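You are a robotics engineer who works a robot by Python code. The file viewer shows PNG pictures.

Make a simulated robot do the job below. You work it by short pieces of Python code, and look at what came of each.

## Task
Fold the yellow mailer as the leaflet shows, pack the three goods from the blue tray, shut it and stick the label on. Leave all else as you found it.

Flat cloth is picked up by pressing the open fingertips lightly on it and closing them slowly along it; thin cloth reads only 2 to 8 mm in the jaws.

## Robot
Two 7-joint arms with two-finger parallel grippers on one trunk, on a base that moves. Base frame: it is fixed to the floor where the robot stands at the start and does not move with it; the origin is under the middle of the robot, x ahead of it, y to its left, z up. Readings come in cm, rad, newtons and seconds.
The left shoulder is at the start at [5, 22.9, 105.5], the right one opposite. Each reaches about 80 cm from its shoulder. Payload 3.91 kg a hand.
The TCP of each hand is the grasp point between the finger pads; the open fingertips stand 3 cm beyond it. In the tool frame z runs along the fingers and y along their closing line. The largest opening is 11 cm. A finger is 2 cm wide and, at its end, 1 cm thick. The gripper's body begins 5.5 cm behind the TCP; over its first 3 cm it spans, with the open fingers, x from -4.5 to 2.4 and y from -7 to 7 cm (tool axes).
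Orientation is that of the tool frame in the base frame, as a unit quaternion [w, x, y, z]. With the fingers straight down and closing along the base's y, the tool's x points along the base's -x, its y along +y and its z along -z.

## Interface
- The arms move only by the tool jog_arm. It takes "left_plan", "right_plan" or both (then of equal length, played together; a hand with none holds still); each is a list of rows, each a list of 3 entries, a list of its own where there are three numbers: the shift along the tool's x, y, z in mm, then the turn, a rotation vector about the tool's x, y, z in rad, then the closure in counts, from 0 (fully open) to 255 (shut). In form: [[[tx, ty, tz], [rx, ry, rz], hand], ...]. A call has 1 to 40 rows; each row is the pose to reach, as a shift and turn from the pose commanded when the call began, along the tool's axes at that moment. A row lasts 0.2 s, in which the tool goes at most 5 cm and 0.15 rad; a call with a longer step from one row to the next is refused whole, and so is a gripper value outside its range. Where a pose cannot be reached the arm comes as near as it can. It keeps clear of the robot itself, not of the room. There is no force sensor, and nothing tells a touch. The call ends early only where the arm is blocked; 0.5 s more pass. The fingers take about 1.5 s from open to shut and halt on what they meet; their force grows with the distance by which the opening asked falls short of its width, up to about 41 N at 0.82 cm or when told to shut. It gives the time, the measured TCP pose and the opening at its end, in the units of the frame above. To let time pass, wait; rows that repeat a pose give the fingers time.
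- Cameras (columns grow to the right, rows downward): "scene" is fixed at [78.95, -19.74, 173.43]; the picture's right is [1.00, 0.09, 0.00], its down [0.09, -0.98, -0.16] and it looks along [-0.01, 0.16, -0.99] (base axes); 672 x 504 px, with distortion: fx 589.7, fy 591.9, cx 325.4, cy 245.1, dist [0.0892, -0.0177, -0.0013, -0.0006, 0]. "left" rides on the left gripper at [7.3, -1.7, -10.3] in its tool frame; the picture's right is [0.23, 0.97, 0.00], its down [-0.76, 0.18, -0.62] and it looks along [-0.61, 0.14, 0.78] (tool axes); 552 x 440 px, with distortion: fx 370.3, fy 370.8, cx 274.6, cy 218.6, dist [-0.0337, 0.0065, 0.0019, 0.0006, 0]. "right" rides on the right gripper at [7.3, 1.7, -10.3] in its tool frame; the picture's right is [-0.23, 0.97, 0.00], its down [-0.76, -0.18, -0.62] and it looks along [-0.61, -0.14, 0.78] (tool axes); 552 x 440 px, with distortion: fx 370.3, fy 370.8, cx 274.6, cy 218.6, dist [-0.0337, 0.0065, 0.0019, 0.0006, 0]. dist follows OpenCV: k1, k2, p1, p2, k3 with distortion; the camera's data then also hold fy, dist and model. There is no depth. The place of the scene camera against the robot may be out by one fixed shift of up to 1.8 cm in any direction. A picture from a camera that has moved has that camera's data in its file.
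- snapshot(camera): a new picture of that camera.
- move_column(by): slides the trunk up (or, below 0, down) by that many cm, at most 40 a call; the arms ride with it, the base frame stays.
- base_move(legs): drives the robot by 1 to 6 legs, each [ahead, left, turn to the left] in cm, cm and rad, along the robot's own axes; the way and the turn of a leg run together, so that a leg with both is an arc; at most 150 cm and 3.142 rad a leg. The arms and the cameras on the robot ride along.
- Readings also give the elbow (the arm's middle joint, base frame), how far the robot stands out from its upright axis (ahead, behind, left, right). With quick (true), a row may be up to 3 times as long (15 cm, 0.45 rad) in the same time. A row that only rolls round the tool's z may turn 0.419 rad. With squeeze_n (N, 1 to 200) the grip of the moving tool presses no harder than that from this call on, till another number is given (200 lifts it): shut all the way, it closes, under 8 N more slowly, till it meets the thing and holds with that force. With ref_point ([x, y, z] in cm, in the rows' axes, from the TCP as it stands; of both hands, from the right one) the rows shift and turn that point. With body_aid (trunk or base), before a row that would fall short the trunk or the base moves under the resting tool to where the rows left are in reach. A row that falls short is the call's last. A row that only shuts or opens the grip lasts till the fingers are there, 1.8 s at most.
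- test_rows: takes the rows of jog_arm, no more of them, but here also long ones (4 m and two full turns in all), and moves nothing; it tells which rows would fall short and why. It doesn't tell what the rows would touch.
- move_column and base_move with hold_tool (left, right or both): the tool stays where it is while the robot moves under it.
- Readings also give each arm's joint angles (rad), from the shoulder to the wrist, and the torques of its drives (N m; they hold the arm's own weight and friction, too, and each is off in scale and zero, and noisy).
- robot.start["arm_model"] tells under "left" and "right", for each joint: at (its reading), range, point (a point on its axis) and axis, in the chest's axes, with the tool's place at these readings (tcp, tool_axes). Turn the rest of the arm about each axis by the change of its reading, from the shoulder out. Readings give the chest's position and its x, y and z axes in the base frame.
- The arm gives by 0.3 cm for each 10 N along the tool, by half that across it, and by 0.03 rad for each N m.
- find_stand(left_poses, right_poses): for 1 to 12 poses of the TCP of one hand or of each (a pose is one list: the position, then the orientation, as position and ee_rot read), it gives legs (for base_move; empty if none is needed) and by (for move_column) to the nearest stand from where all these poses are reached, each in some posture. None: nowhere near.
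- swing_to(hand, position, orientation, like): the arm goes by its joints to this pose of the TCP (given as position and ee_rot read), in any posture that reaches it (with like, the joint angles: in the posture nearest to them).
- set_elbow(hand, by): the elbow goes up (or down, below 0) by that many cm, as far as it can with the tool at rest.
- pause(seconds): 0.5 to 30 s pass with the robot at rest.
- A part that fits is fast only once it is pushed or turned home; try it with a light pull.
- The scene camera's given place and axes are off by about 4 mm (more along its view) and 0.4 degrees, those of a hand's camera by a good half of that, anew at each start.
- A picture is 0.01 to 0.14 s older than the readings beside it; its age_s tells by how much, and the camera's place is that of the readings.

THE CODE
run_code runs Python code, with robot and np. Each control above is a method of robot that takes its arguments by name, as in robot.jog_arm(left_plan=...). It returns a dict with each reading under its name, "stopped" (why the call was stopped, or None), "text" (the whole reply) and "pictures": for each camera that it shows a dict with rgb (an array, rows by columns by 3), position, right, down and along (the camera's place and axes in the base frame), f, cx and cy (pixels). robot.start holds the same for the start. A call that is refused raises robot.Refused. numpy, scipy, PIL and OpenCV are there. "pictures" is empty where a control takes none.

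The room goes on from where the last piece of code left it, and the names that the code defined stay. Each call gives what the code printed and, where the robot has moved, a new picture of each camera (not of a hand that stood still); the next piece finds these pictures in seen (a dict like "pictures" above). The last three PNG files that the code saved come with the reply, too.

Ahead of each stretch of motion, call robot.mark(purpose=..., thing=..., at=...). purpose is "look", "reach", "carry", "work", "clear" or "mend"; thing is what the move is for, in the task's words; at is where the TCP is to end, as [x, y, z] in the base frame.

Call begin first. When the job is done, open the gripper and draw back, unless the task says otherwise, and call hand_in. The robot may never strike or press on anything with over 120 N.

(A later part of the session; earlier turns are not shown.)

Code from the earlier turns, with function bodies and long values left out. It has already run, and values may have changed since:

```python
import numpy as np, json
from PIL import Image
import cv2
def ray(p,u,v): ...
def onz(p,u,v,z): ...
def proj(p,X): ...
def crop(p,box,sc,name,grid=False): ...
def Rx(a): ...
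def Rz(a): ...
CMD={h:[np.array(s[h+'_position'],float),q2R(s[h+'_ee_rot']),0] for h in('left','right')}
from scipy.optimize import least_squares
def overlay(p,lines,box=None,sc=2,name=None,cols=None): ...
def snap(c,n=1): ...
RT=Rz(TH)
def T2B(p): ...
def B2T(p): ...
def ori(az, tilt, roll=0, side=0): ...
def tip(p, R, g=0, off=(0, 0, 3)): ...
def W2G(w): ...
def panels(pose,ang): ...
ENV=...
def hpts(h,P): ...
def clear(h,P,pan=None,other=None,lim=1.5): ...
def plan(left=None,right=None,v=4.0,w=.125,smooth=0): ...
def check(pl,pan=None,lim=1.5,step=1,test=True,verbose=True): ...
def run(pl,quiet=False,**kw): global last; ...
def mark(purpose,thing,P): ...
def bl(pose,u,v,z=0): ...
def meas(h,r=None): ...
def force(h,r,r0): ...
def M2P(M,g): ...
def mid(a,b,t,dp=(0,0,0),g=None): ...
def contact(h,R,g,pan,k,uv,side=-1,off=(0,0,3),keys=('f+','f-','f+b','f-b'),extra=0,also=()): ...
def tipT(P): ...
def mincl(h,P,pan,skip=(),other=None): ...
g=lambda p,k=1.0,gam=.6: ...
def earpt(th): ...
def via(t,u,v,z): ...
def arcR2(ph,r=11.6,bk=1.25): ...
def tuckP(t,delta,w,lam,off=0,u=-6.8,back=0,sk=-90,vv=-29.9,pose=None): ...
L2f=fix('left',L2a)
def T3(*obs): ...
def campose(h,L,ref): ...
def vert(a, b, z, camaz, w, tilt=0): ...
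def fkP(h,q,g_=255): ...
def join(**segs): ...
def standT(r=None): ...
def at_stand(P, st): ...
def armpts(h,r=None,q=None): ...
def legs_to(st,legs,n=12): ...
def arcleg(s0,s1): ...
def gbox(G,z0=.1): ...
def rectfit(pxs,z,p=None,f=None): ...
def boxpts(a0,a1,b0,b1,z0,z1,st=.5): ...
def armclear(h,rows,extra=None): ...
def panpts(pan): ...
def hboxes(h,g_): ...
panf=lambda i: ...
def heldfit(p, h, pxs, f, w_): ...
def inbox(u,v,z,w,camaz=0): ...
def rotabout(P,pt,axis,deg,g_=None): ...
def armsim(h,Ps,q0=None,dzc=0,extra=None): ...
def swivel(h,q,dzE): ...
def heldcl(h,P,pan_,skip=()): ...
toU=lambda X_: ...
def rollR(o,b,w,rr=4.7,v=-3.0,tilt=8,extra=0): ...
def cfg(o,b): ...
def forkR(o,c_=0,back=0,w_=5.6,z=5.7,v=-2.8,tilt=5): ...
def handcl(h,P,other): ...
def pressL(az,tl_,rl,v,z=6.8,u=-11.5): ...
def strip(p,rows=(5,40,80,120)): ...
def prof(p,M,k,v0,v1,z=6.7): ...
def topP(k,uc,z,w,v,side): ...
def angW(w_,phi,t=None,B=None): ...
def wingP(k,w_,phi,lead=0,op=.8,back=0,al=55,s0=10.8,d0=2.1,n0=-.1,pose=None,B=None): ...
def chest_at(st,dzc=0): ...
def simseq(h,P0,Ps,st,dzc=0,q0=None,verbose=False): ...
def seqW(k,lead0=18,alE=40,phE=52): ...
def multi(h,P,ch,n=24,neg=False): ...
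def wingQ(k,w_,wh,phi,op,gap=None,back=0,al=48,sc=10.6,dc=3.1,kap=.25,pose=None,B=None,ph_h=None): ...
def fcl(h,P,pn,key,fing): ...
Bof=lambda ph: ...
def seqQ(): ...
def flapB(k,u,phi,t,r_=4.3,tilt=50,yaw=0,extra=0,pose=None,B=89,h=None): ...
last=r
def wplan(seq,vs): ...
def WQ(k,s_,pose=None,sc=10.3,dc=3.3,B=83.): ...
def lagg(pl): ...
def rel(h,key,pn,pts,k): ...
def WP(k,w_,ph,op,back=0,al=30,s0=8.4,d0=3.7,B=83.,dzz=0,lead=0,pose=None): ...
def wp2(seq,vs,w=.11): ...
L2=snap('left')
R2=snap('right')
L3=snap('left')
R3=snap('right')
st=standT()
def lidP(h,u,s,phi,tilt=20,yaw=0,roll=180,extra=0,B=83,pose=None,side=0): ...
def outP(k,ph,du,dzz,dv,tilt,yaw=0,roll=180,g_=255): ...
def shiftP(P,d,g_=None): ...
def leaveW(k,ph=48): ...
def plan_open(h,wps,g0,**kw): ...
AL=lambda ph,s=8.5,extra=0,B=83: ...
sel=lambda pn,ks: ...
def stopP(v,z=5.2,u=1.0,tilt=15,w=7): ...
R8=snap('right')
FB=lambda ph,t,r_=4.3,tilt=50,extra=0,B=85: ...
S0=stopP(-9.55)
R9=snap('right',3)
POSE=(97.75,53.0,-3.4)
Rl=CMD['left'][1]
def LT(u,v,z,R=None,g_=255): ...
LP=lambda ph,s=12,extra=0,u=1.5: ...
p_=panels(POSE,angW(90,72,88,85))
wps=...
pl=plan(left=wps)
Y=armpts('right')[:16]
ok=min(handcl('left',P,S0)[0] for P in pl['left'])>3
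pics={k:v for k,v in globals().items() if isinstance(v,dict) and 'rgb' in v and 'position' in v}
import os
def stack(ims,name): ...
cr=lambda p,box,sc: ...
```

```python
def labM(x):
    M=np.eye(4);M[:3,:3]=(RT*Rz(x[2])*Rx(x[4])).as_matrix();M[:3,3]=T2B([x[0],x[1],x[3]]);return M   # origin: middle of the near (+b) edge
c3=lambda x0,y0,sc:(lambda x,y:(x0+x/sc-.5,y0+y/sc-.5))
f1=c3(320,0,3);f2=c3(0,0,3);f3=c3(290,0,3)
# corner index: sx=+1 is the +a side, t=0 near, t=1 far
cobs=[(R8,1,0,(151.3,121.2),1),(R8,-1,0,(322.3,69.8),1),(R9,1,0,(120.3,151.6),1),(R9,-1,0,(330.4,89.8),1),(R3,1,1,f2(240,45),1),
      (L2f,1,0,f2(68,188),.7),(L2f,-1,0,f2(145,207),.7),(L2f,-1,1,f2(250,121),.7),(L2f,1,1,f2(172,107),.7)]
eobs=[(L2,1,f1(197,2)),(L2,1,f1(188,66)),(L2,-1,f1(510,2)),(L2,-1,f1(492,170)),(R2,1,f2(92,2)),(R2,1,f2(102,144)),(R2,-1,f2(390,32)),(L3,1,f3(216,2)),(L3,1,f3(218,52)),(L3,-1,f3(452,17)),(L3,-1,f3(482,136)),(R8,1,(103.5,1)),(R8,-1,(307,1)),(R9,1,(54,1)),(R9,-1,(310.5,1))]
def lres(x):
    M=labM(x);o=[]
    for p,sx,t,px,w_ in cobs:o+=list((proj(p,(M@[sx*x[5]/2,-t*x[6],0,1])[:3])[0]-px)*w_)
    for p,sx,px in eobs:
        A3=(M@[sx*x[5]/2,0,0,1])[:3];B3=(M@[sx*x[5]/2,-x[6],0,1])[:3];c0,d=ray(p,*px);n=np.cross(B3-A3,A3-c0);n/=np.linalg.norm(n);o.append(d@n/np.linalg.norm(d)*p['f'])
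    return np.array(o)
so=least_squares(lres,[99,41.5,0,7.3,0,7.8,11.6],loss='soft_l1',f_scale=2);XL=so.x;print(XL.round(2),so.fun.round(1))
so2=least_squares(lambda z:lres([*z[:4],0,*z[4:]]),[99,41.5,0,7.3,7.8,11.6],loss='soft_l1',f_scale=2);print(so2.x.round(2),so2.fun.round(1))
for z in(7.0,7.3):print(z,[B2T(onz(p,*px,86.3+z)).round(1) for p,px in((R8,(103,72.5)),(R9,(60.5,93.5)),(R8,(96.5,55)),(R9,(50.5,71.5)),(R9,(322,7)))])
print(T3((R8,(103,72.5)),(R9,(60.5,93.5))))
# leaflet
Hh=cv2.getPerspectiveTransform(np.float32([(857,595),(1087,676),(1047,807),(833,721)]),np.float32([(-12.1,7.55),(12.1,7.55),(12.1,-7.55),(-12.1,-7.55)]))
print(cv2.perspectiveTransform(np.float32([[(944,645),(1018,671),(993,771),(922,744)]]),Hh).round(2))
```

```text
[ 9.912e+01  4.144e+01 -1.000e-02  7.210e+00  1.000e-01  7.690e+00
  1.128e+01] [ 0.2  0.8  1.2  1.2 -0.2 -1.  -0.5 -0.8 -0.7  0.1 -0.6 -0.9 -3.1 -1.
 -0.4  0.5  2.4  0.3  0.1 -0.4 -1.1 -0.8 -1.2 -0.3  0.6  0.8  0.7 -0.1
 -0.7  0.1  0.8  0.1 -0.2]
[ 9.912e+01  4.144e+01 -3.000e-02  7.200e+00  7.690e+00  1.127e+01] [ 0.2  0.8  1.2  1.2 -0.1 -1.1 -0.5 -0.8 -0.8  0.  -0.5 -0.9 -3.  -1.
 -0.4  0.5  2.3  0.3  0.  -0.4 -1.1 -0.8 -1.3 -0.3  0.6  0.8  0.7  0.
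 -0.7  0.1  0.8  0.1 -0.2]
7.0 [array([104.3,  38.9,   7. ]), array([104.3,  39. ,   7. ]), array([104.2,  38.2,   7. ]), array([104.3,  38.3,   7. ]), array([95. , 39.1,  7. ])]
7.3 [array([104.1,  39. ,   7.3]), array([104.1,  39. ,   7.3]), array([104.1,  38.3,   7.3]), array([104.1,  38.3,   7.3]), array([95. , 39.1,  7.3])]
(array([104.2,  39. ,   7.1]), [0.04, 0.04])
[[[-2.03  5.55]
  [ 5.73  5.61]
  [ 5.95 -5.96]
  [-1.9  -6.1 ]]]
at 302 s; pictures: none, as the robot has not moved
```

```python
ENV.pop('label',None)
LA,LB,LZ,LW,LL=99.12,41.44,7.2,7.69,11.3
pn=panels(POSE,angW(90,91,85,85))
ENV_block=ENV['block']
ENV['block']=np.array([T2B((a_,b_,z_)) for a_ in np.arange(93.2,105.8,.5) for b_ in np.arange(27.5,38.4,.4) for z_ in(7.1,)]+[T2B((a_,b_,7.1)) for a_ in np.arange(94.1,104.3,.3) for b_ in(38.6,39.0)]+[T2B((a_,38.3,z_)) for a_ in np.arange(93.2,105.8,.5) for z_ in np.arange(0,7,.5)])
for tl in(12,15,18):
    G=tip((LA,40.35,6.75),ori(-90,tl,180),W2G(9.5))
    print(tl,simseq('right',CMD['right'],[G],st),clear('right',G,pn,None,1.5))
G=tip((LA,40.35,6.75),ori(-90,16,180),W2G(9.5))
MG=np.eye(4);MG[:3,:3]=G[1].as_matrix();MG[:3,3]=G[0]
ML=labM([LA,LB,0,LZ,0]);REL=np.linalg.inv(MG)@ML    # label in the tool frame
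def placeP(pitch,zfar,u=-1.93,vc=-.5,g_=None,rel_=None,pose=None):
    pose=pose or POSE;far=T2B(bl(pose,u,vc-LL/2,zfar));Rm=RT*Rz(pose[2])*Rx(pitch)
    M=np.eye(4);M[:3,:3]=Rm.as_matrix();M[:3,3]=far+Rm.apply([0,LL,0]);return M2P(M@np.linalg.inv(REL if rel_ is None else rel_),W2G(7.1) if g_ is None else g_)
PL=placeP(5,6.7);print(tipT(PL),simseq('right',CMD['right'],[G,PL],st),mincl('right',PL,pn))
for yaw,tl in((-50,60),(-65,60),(-80,60),(-65,68),(-80,68)):
    R_=ori(POSE[2]-90+yaw,tl,180);W_=LT(9,.5,11.5,R_);Pp=contact('left',R_,255,pn,'lid',(-.5,-13.95-5.5))
    print(yaw,tl,simseq('left',CMD['left'],[W_,Pp],st),handcl('left',W_,G),handcl('left',W_,PL),handcl('left',Pp,PL),mincl('left',Pp,pn,skip=('lid',)))
```

```text
12 ('err 0.007 margin 0.05 jump 0.52 q6 1.33 easel 35.0', array([ 1.76390019, -0.34748411, -2.08849039,  0.13075328, -1.0636681 ,
        1.48855409,  0.46079999])) ['f+/block 0.4', 'f-/block 0.4']
15 ('err 0.002 margin 0.19 jump 0.24 q6 1.29 easel 34.9', array([ 1.85300556, -0.2122524 , -2.09356869,  0.47030654, -1.08308907,
        1.35888086,  0.62343079])) ['f+/block 0.4', 'f-/block 0.4']
18 ('err 0.000 margin 0.25 jump 0.14 q6 1.26 easel 34.8', array([ 1.89606845, -0.15617555, -2.10775825,  0.62823501, -1.11354165,
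        1.27392073,  0.71080749])) ['f+/block 0.4', 'f-/block 0.4']
[96.1 57.2  7.1] ('err 0.001 margin 0.21 jump 0.29 q6 1.17 easel 34.6', array([ 2.22273177,  0.17987269, -2.10763088,  1.5859143 , -1.08593475,
        1.17356556,  1.23666414])) (1.0, 'f-/lid')
-50 60 ('err 0.021 margin 0.03 jump 0.53 q6 0.03 easel 54.9', array([ 2.12561262,  0.50042896, -2.3192133 ,  1.86236321, -2.80605103,
        0.11786857,  1.69772195])) (5.3, 'f-') (5.5, 'body') (-1.5, 'body') (1.2, 'body/F')
-65 60 ('err 0.001 margin 0.10 jump 0.98 q6 0.14 easel 54.6', array([ 1.77382816,  0.6605872 , -1.87983254,  1.69037323, -0.93693971,
        0.37508218, -0.56605245])) (5.2, 'f-') (5.6, 'f+') (0.0, 'body') (1.3, 'body/F')
-80 60 ('err 0.025 margin 0.03 jump 0.61 q6 0.06 easel 54.5', array([ 2.06660545,  0.40591814, -2.42049702,  1.46040782, -2.76059757,
       -0.65822499,  1.401219  ])) (5.2, 'f-') (5.7, 'f+') (1.4, 'body') (1.4, 'body/wL')
-65 68 ('err 0.000 margin 0.06 jump 0.17 q6 0.04 easel 54.7', array([ 1.97067751,  0.58806491, -2.24840006,  1.71345086, -2.54836329,
       -0.24535904,  1.17133343])) (5.2, 'f-') (5.6, 'f+') (0.0, 'body') (0.0, 'body/wL')
-80 68 ('err 0.001 margin 0.03 jump 0.17 q6 0.06 easel 54.5', array([ 1.97601743,  0.47435806, -2.35223618,  1.46765843, -2.65933908,
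       -0.66697795,  1.2405423 ])) (5.2, 'f-') (5.8, 'f+') (2.1, 'body') (0.3, 'body/wL')
at 302 s; pictures: none, as the robot has not moved
```

```python
G=tip((LA,40.4,6.8),ori(-90,18,180),W2G(9.5))
Rw=ori(POSE[2]-90-22,64,180);WL=LT(14,4.5,13,Rw,W2G(5))
wl=[(*shiftP(CMD['left'],[.3,0,2.2]),1.5),(*mid(CMD['left'],WL,.5,(0,0,1.5),255),3),(*WL,3)]
wr=[(*shiftP(CMD['right'],[.2,-.35,.3],W2G(7.8)),.5),(*tip((LA-.1,43.0,6.4),ori(-91,16.5,180),W2G(9.6)),.7),(*tip((LA,42.6,6.8),ori(-90,17.5,180),W2G(9.6)),.5),(*G,1.2)]
pl=plan(left=wl,right=wr)
LAB=np.array([T2B((a_,b_,LZ)) for a_ in np.linspace(LA-LW/2,LA+LW/2,20) for b_ in np.linspace(LB-LL,LB,30)]);ENV['label']=LAB
for a,b in zip(pl['left'],pl['right']):print(tipT(a),mincl('left',a,pn),'|',tipT(b),round(11.02*(1-b[2]/255),1),clear('right',b,pn,a,1.0))
check(pl,None,lim=.3)
print(handcl('left',WL,PL))
```

```text
[100.2  56.9   8.2] (1.4, 'f+/lid') | [98.4 43.4  5.4] 7.6 ['f+/B 0.5', 'f-/B 0.4', 'f+/lid 0.4', 'f-/lid 0.3']
[101.3  56.9   9.4] (2.7, 'f-/lid') | [98.6 43.2  5.8] 8.4 ['f-/label 0.9', 'f+/B 0.8', 'f-/B 0.6', 'f+/lid 0.7', 'f-/lid 0.5']
[103.8  56.8  10.5] (3.7, 'f-/lid') | [98.9 43.   6.3] 9.3 ['f-/label 1.0', 'f-/B 0.7', 'f-/lid 0.6']
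[106.2  56.8  11.5] (4.6, 'f-/iL') | [99.1 42.8  6.6] 9.6 ['f-/B 1.0', 'f-/lid 0.9']
[108.2  56.7  12. ] (4.7, 'f-/iL') | [99.1 42.3  6.8] 9.6 []
[110.1  56.7  12.5] (5.2, 'f+/iL') | [99.1 41.3  6.8] 9.5 []
[112.   56.7  13. ] (5.7, 'f+/iL') | [99.1 40.4  6.8] 9.5 ['f+/block 0.4', 'f-/block 0.4', 'f+/label 1.0', 'f-/label 1.0']
left rows 7 min joint margin 0.13 end q [ 2.4   0.99 -2.36  2.38 -2.55  0.68  1.54]
right rows 7 min joint margin 0.25 end q [ 1.9  -0.15 -2.11  0.64 -1.11  1.27  0.71]
every row is in reach
(6.5, 'f+')
at 302 s; pictures: scene
```

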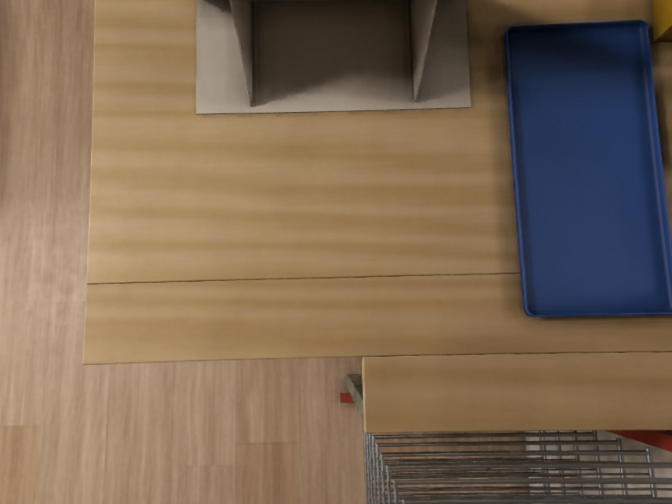

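```python
G=tip((LA,40.5,6.82),ori(-90,18,180),W2G(9.5));WL=(WL[0],WL[1],255)
wl=[(*shiftP(CMD['left'],[.3,0,2.2]),1.5),(*mid(CMD['left'],WL,.5,(0,0,1.5),255),3),(*WL,3)]
wr[-1]=(*G,1.0)
pl=plan(left=wl,right=wr)
mark('reach','the label',G)
r=run(pl)
L12=snap('left',3);R12=snap('right',3)
lab=[[T2B(p) for p in((LA-LW/2,LB-LL,LZ),(LA+LW/2,LB-LL,LZ),(LA+LW/2,LB,LZ),(LA-LW/2,LB,LZ),(LA-LW/2,LB-LL,LZ))]]
overlay(g(L12,1.1),sel(pn,['F','lid','sL','sR'])+lab,sc=2,name='a.png');overlay(g(R12,1,.8),sel(pn,['B','lid'])+lab,sc=2,name='b.png')
```

```text
t 304.0 stopped None chest [129.69, 90.01, 105.71]
left tipT [111.84  56.68  12.88] errT [-0.16  0.02 -0.13] 0.002 w 0.0 q [ 2.18  1.08 -2.12  2.38 -2.49  0.76  1.37] tau [6.01, -4.01, 7.31, -1.54, -0.77, 0.02, -0.05]
right tipT [99.04 40.42  6.47] errT [-0.07 -0.08 -0.35] 0.004 w 9.55 q [ 1.9  -0.15 -2.11  0.64 -1.12  1.27  0.72] tau [18.25, 0.64, 1.6, -2.77, -0.27, -0.36, 0.13]
at 304 s; pictures: scene, right, left, a.png, b.png
```

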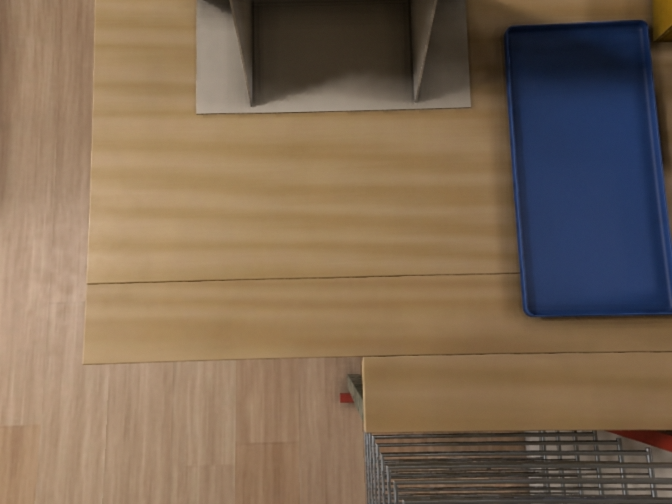

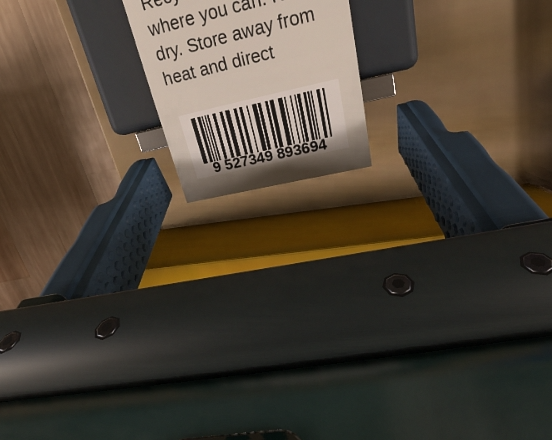

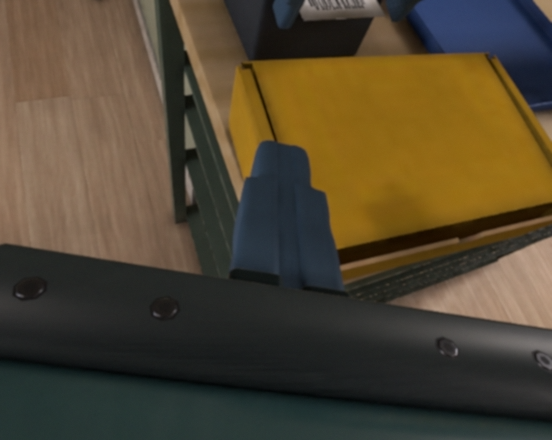

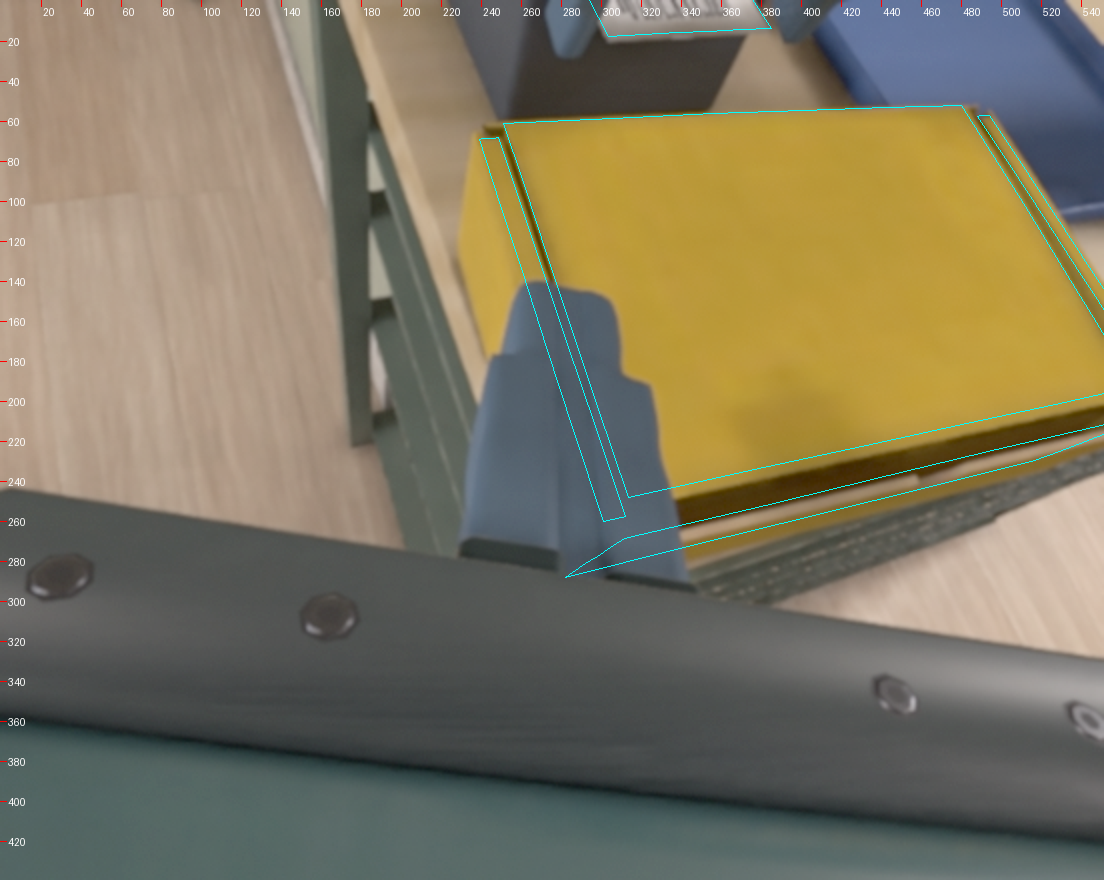

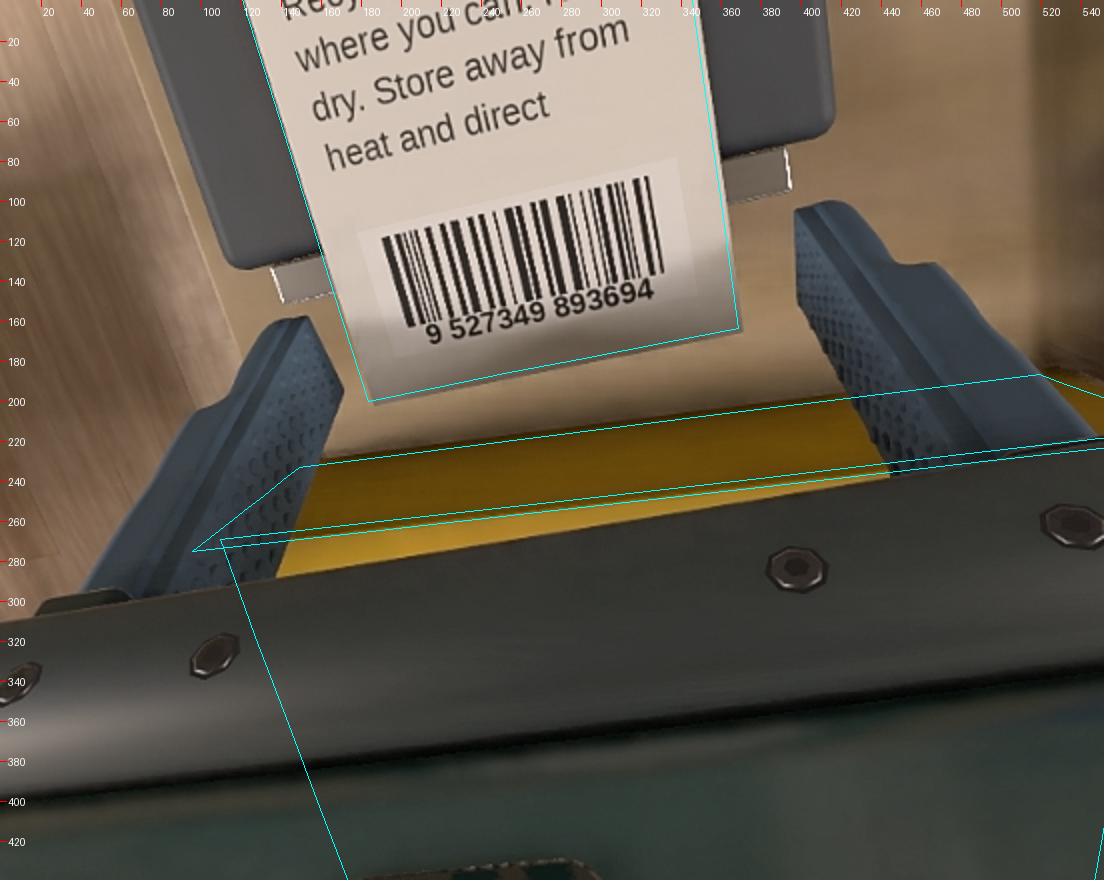

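```python
G2=shiftP(G,[0,0,.17],W2G(7.2))
r=run({'right':[(G2[0],G2[1],W2G(8.2)),G2,G2,G2,G2]},squeeze_n=8)
L13=snap('left',2);R13=snap('right',3)
overlay(g(R13,1,.8),lab,sc=2,name='b.png');crop(g(L13,1.1),(240,0,440,70),5,'a.png')
```

```text
t 306.6 stopped None chest [129.74, 90.01, 105.7]
left tipT [111.86  56.65  12.88] errT [-0.13 -0.01 -0.14] 0.004 w 0.0 q [ 2.18  1.08 -2.12  2.38 -2.49  0.77  1.37] tau [6.6, -4.09, 7.14, -1.52, -0.65, -0.09, -0.08]
right tipT [99.22 40.35  6.79] errT [ 0.08 -0.14 -0.2 ] 0.006 w 7.55 q [ 1.9  -0.15 -2.1   0.65 -1.12  1.26  0.72] tau [17.67, 2.44, 1.04, -3.0, -0.52, 0.54, -0.02]
at 307 s; pictures: scene, right, b.png, a.png
```

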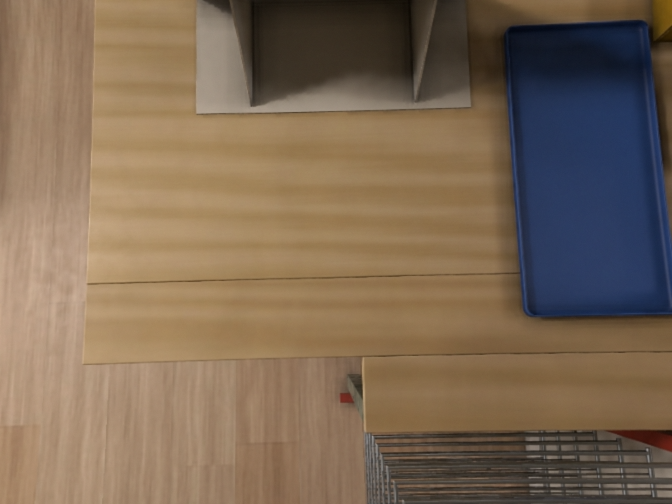

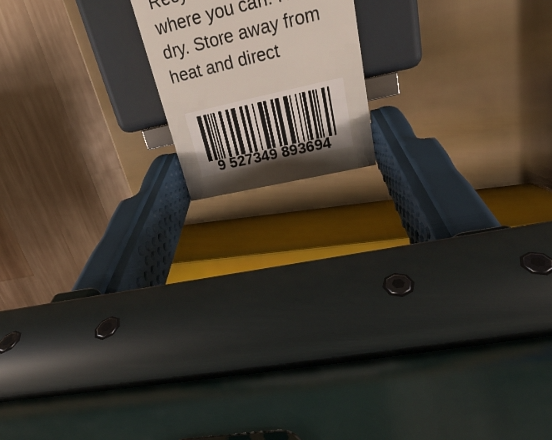

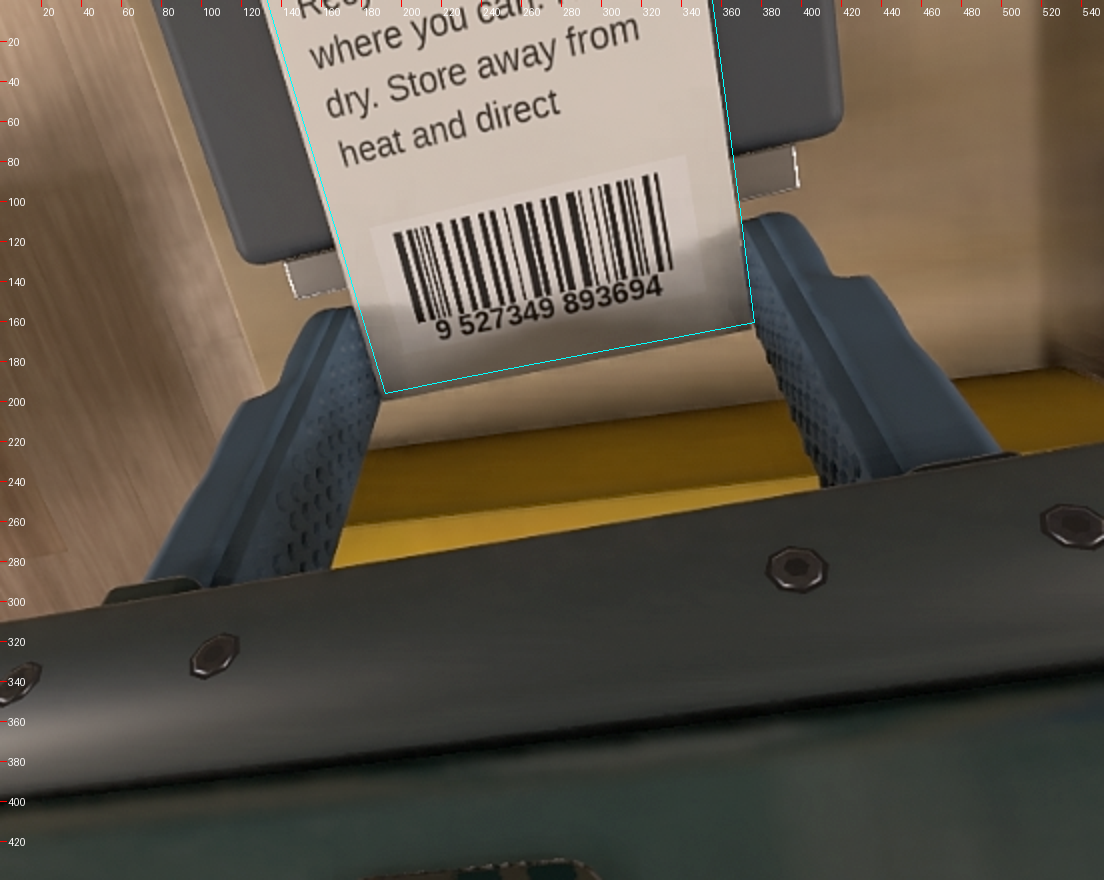

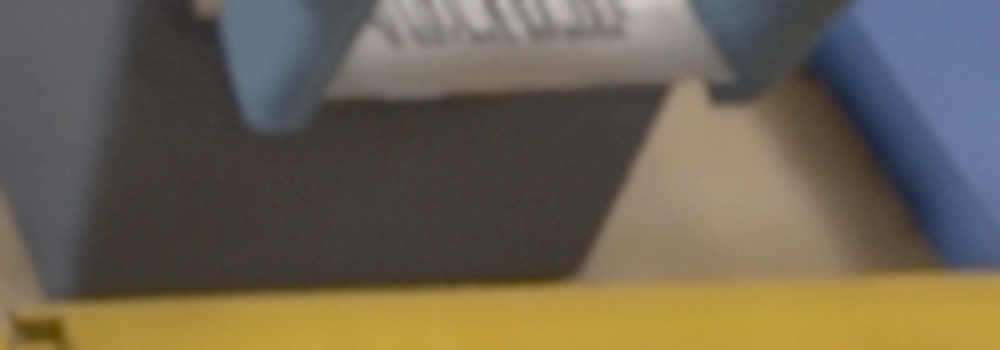

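```python
m=meas('right');MG=np.eye(4);MG[:3,:3]=m[1].as_matrix();MG[:3,3]=m[0]
REL=np.linalg.inv(MG)@labM([99.19,41.5,0,LZ,0])
TS=lambda P,d,g_=None:(P[0]+RT.apply(d),P[1],P[2] if g_ is None else g_)
pl=plan(right=[(*TS(G2,[0,.7,.25]),.4),(*TS(G2,[0,1.8,1.2]),.8),(*TS(G2,[-.1,2.8,2.6]),1.0)])
print([(tipT(P),mincl('right',P,pn,skip=())) for P in pl['right']][-3:])
mark('carry','the label',placeP(4,6.7))
r0=last;r=run(pl);print(force('right',r,r0))
L14=snap('left',2);R14=snap('right',3)
def labNow(rel_=None):
    m=meas('right');M=np.eye(4);M[:3,:3]=m[1].as_matrix();M[:3,3]=m[0];M=M@(REL if rel_ is None else rel_)
    return [[(M@[x_,y_,0,1])[:3] for x_,y_ in((-LW/2,0),(LW/2,0),(LW/2,-LL),(-LW/2,-LL),(-LW/2,0))]]
overlay(g(R14,1,.8),labNow(),sc=2,name='b.png');overlay(g(L14,1.1),labNow(),box=(200,0,500,100),sc=4,name='a.png')
```

```text
[(array([99.1, 42.3,  8.2]), (1.2, 'f-/label')), (array([99.1, 42.8,  8.9]), (2.0, 'f-/label')), (array([99. , 43.3,  9.6]), (2.8, 'f+/label'))]
t 308.3 stopped None chest [129.71, 90.01, 105.7]
left tipT [111.98  56.6   12.93] errT [-0.01 -0.06 -0.08] 0.003 w 0.0 q [ 2.18  1.08 -2.11  2.38 -2.49  0.77  1.38] tau [6.61, -4.43, 7.42, -1.87, -0.66, -0.04, -0.02]
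right tipT [99.04 43.16  9.5 ] errT [ 0.03 -0.14 -0.09] 0.004 w 7.23 q [ 2.01 -0.07 -2.09  0.86 -1.11  1.27  0.82] tau [16.53, 0.33, 3.3, -3.38, -0.24, -0.2, 0.03]
[ 6.  -3.4 -1.6]
at 308 s; pictures: scene, right, b.png, a.png
```

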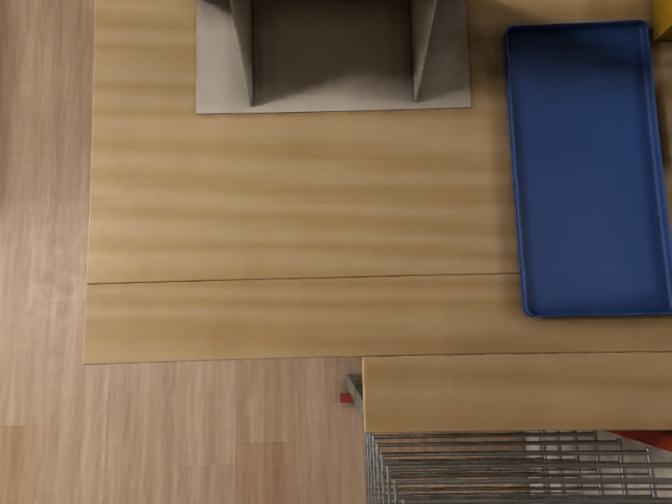

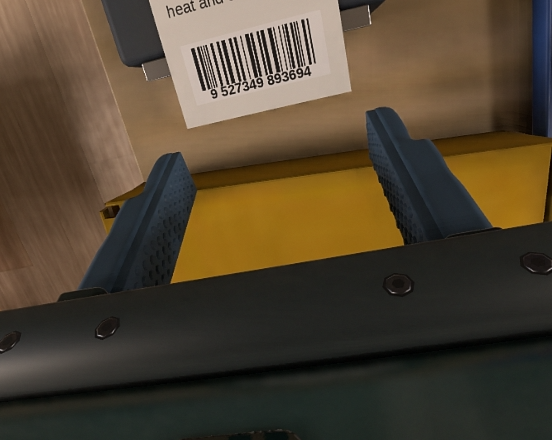

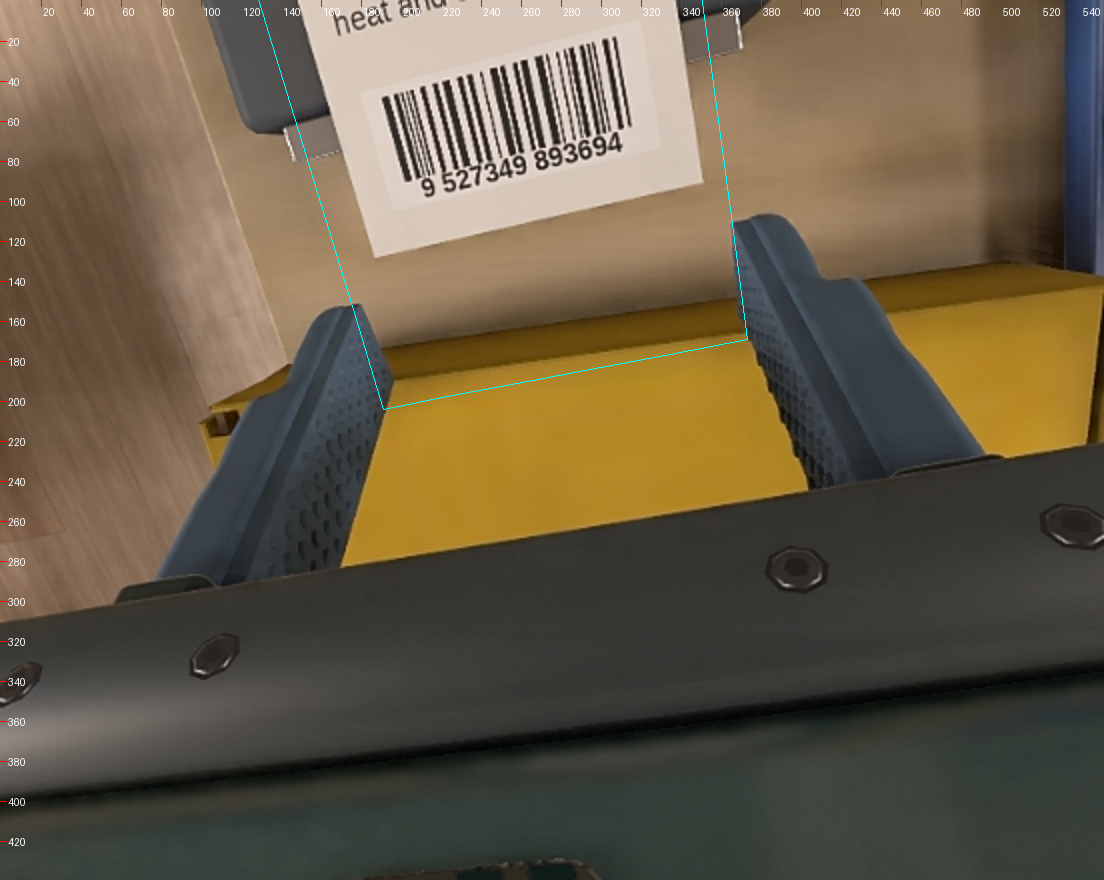

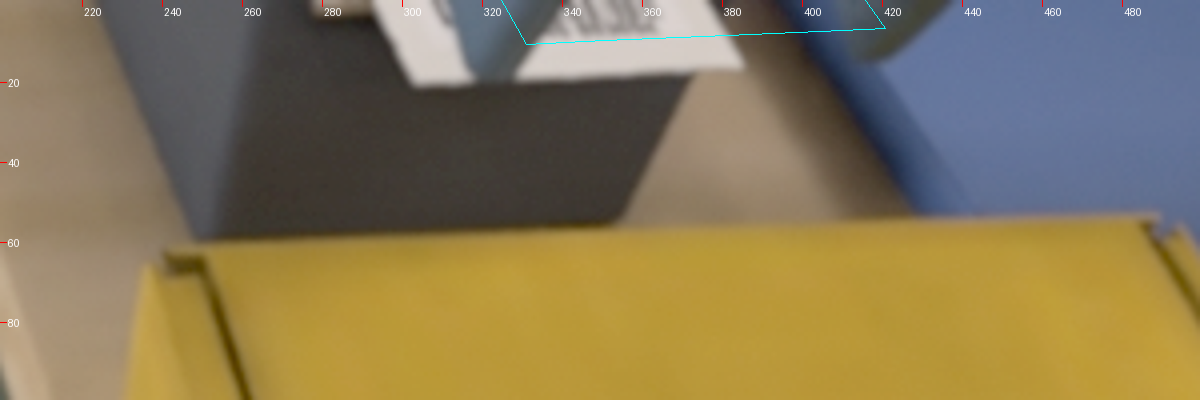

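```python
for nm,p,pts in(('R9',R9,[(120.3,151.6),(330.4,89.8),(60.5,93.5)]),('R12',R12,[(186.5,201.5),(371,165),(140.5,150),(395,93.5)]),('R13',R13,[(190.5,199),(376,162.5),(147,147.5),(399,92)]),('R14',R14,[(186.5,127.7),(351,90),(146.5,79.5),(370,22.5)])):
    print(nm,[B2T(onz(p,*px,86.3+(7.2 if i<2 else 7.1))).round(2)[:2] for i,px in enumerate(pts)])
stack([cr(g(R12,1,.9),(100,60,420,220),3)],'a.png');stack([cr(g(R14,1,.9),(100,0,420,150),3)],'b.png')
stack([cr(g(L12,1.2,.7),(220,0,440,65),5)],'c.png')
```

```text
R9 [array([102.98,  41.48]), array([95.26, 41.47]), array([104.22,  39.02])]
R12 [array([102.86,  41.53]), array([95.2 , 41.51]), array([104.12,  39.07]), array([93.98, 39.05])]
R13 [array([103.07,  41.54]), array([95.32, 41.51]), array([104.26,  39.09]), array([94.15, 39.05])]
R14 [array([103.  ,  41.35]), array([95.29, 41.32]), array([104.22,  38.88]), array([94.1 , 38.82])]
at 308 s; pictures: a.png, b.png, c.png
```

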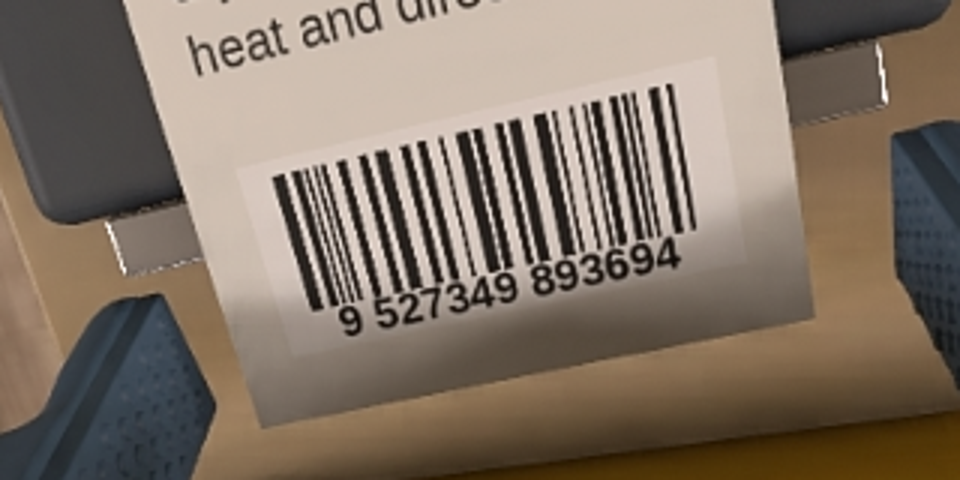

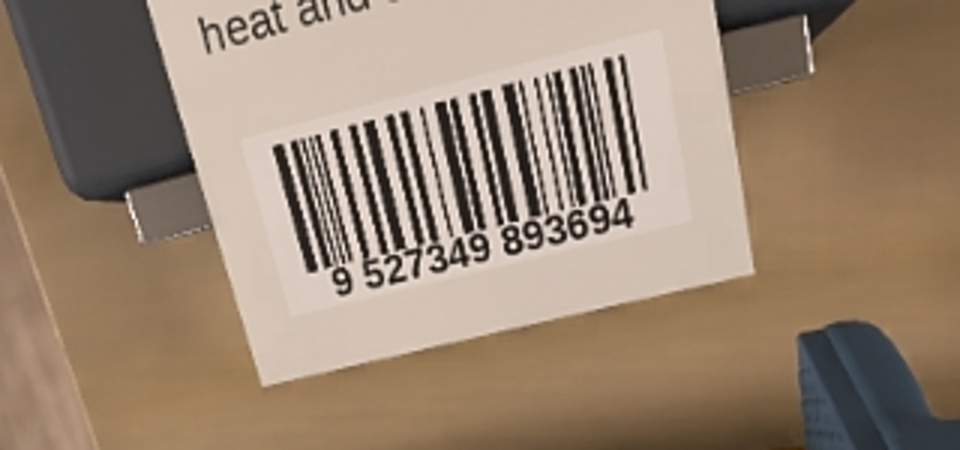

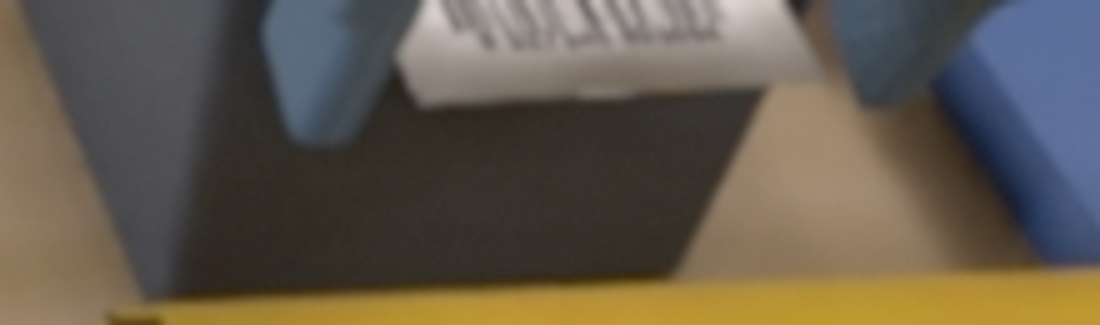

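```python
RG=ori(-90,18,180)
G=tip((LA,40.38,6.3),RG,W2G(9.2))
wr=[(*tip((LA,42.7,9.3),RG,W2G(8.6)),.7),(*tip((LA,41.5,8.4),RG,W2G(9.2)),.8),(*tip((LA,40.7,7.2),RG,W2G(9.2)),1),(*G,.9)]
pl=plan(right=wr)
for b in pl['right']:print(tipT(b),round(11.02*(1-b[2]/255),1),clear('right',b,pn,None,.8))
mark('mend','the label, gripped anew',G)
r=run(pl,squeeze_n=20,quiet=True)
G2=(G[0],G[1],W2G(6.9))
r=run({'right':[G2]});rg0=r
R15=snap('right',3);L15=snap('left',3)
stack([cr(g(R15,1,.9),(100,0,440,220),3)],'a.png');stack([cr(g(L15,1.2,.7),(220,0,440,65),5)],'c.png')
```

```text
[99.1 42.7  9.3] 8.5 []
[99.1 42.2  8.9] 8.9 []
[99.1 41.6  8.5] 9.2 []
[99.1 41.1  7.8] 9.2 []
[99.1 40.6  7.1] 9.2 ['f+/block 0.7', 'f-/block 0.7']
[99.1 40.4  6.3] 9.2 ['f+/block 0.6', 'f-/block 0.6']
t 311.3 stopped None chest [129.73, 90.01, 105.7]
left tipT [112.    56.6   12.93] errT [ 0.02 -0.06 -0.09] 0.006 w 0.0 q [ 2.18  1.08 -2.11  2.38 -2.49  0.77  1.38] tau [6.42, -4.34, 7.49, -1.58, -0.69, -0.08, -0.03]
right tipT [99.33 40.22  6.17] errT [ 0.2  -0.16 -0.13] 0.004 w 7.56 q [ 1.88 -0.15 -2.1   0.63 -1.13  1.26  0.71] tau [17.74, 1.88, 1.69, -2.71, -0.52, 0.06, 0.07]
at 311 s; pictures: scene, right, a.png, c.png
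```

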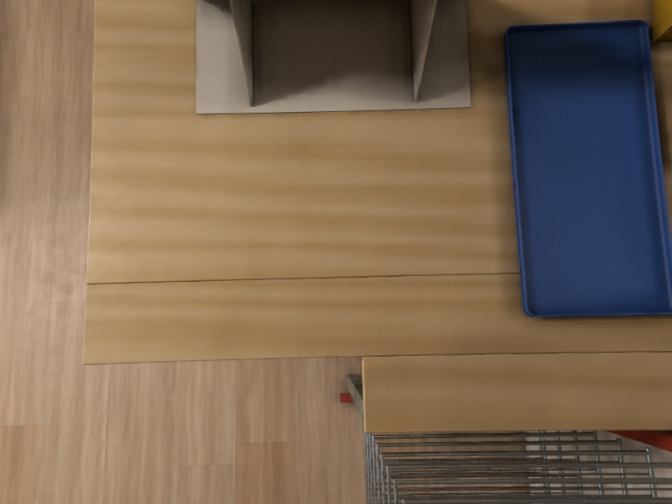

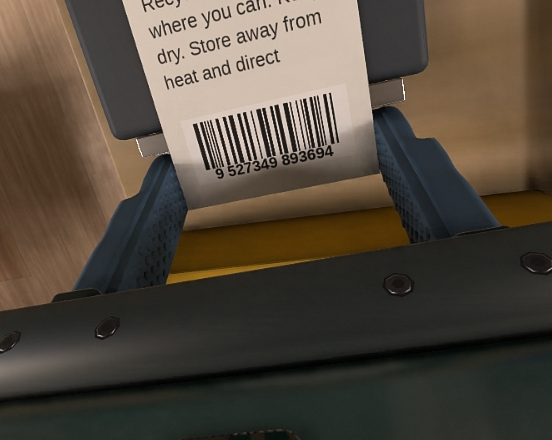

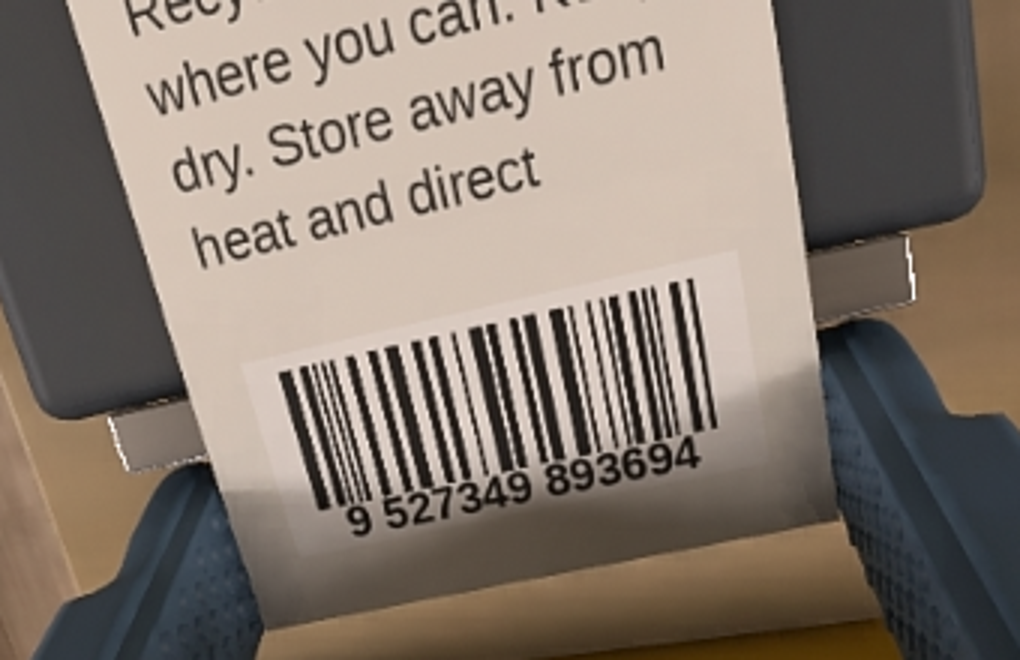

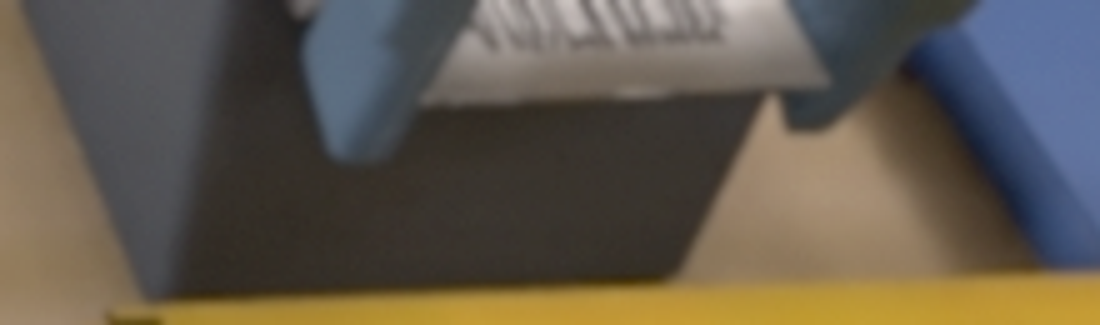

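```python
mark('work','the label, lifted off the dispenser',TS(G2,[0,0,.6]))
r=run({'right':[TS(G2,[.05,0,.3]),TS(G2,[.1,0,.6])]});print(force('right',r,rg0))
R16=snap('right',3);L16=snap('left',3)
stack([cr(g(R16,1,.9),(100,0,440,220),3)],'a.png');stack([cr(g(L16,1.2,.7),(220,0,440,65),5)],'c.png')
```

```text
t 312.4 stopped None chest [129.7, 90.02, 105.69]
left tipT [111.97  56.61  12.93] errT [-0.02 -0.05 -0.08] 0.002 w 0.0 q [ 2.18  1.08 -2.11  2.38 -2.49  0.77  1.38] tau [6.7, -4.09, 7.04, -1.37, -0.59, -0.05, -0.1]
right tipT [99.09 40.32  6.79] errT [-0.13 -0.06 -0.11] 0.001 w 6.79 q [ 1.89 -0.15 -2.1   0.63 -1.13  1.27  0.71] tau [18.16, 0.42, 2.08, -2.75, -0.23, -0.3, 0.1]
[ 2.5 -0.7  0.5]
at 312 s; pictures: scene, right, a.png, c.png
```

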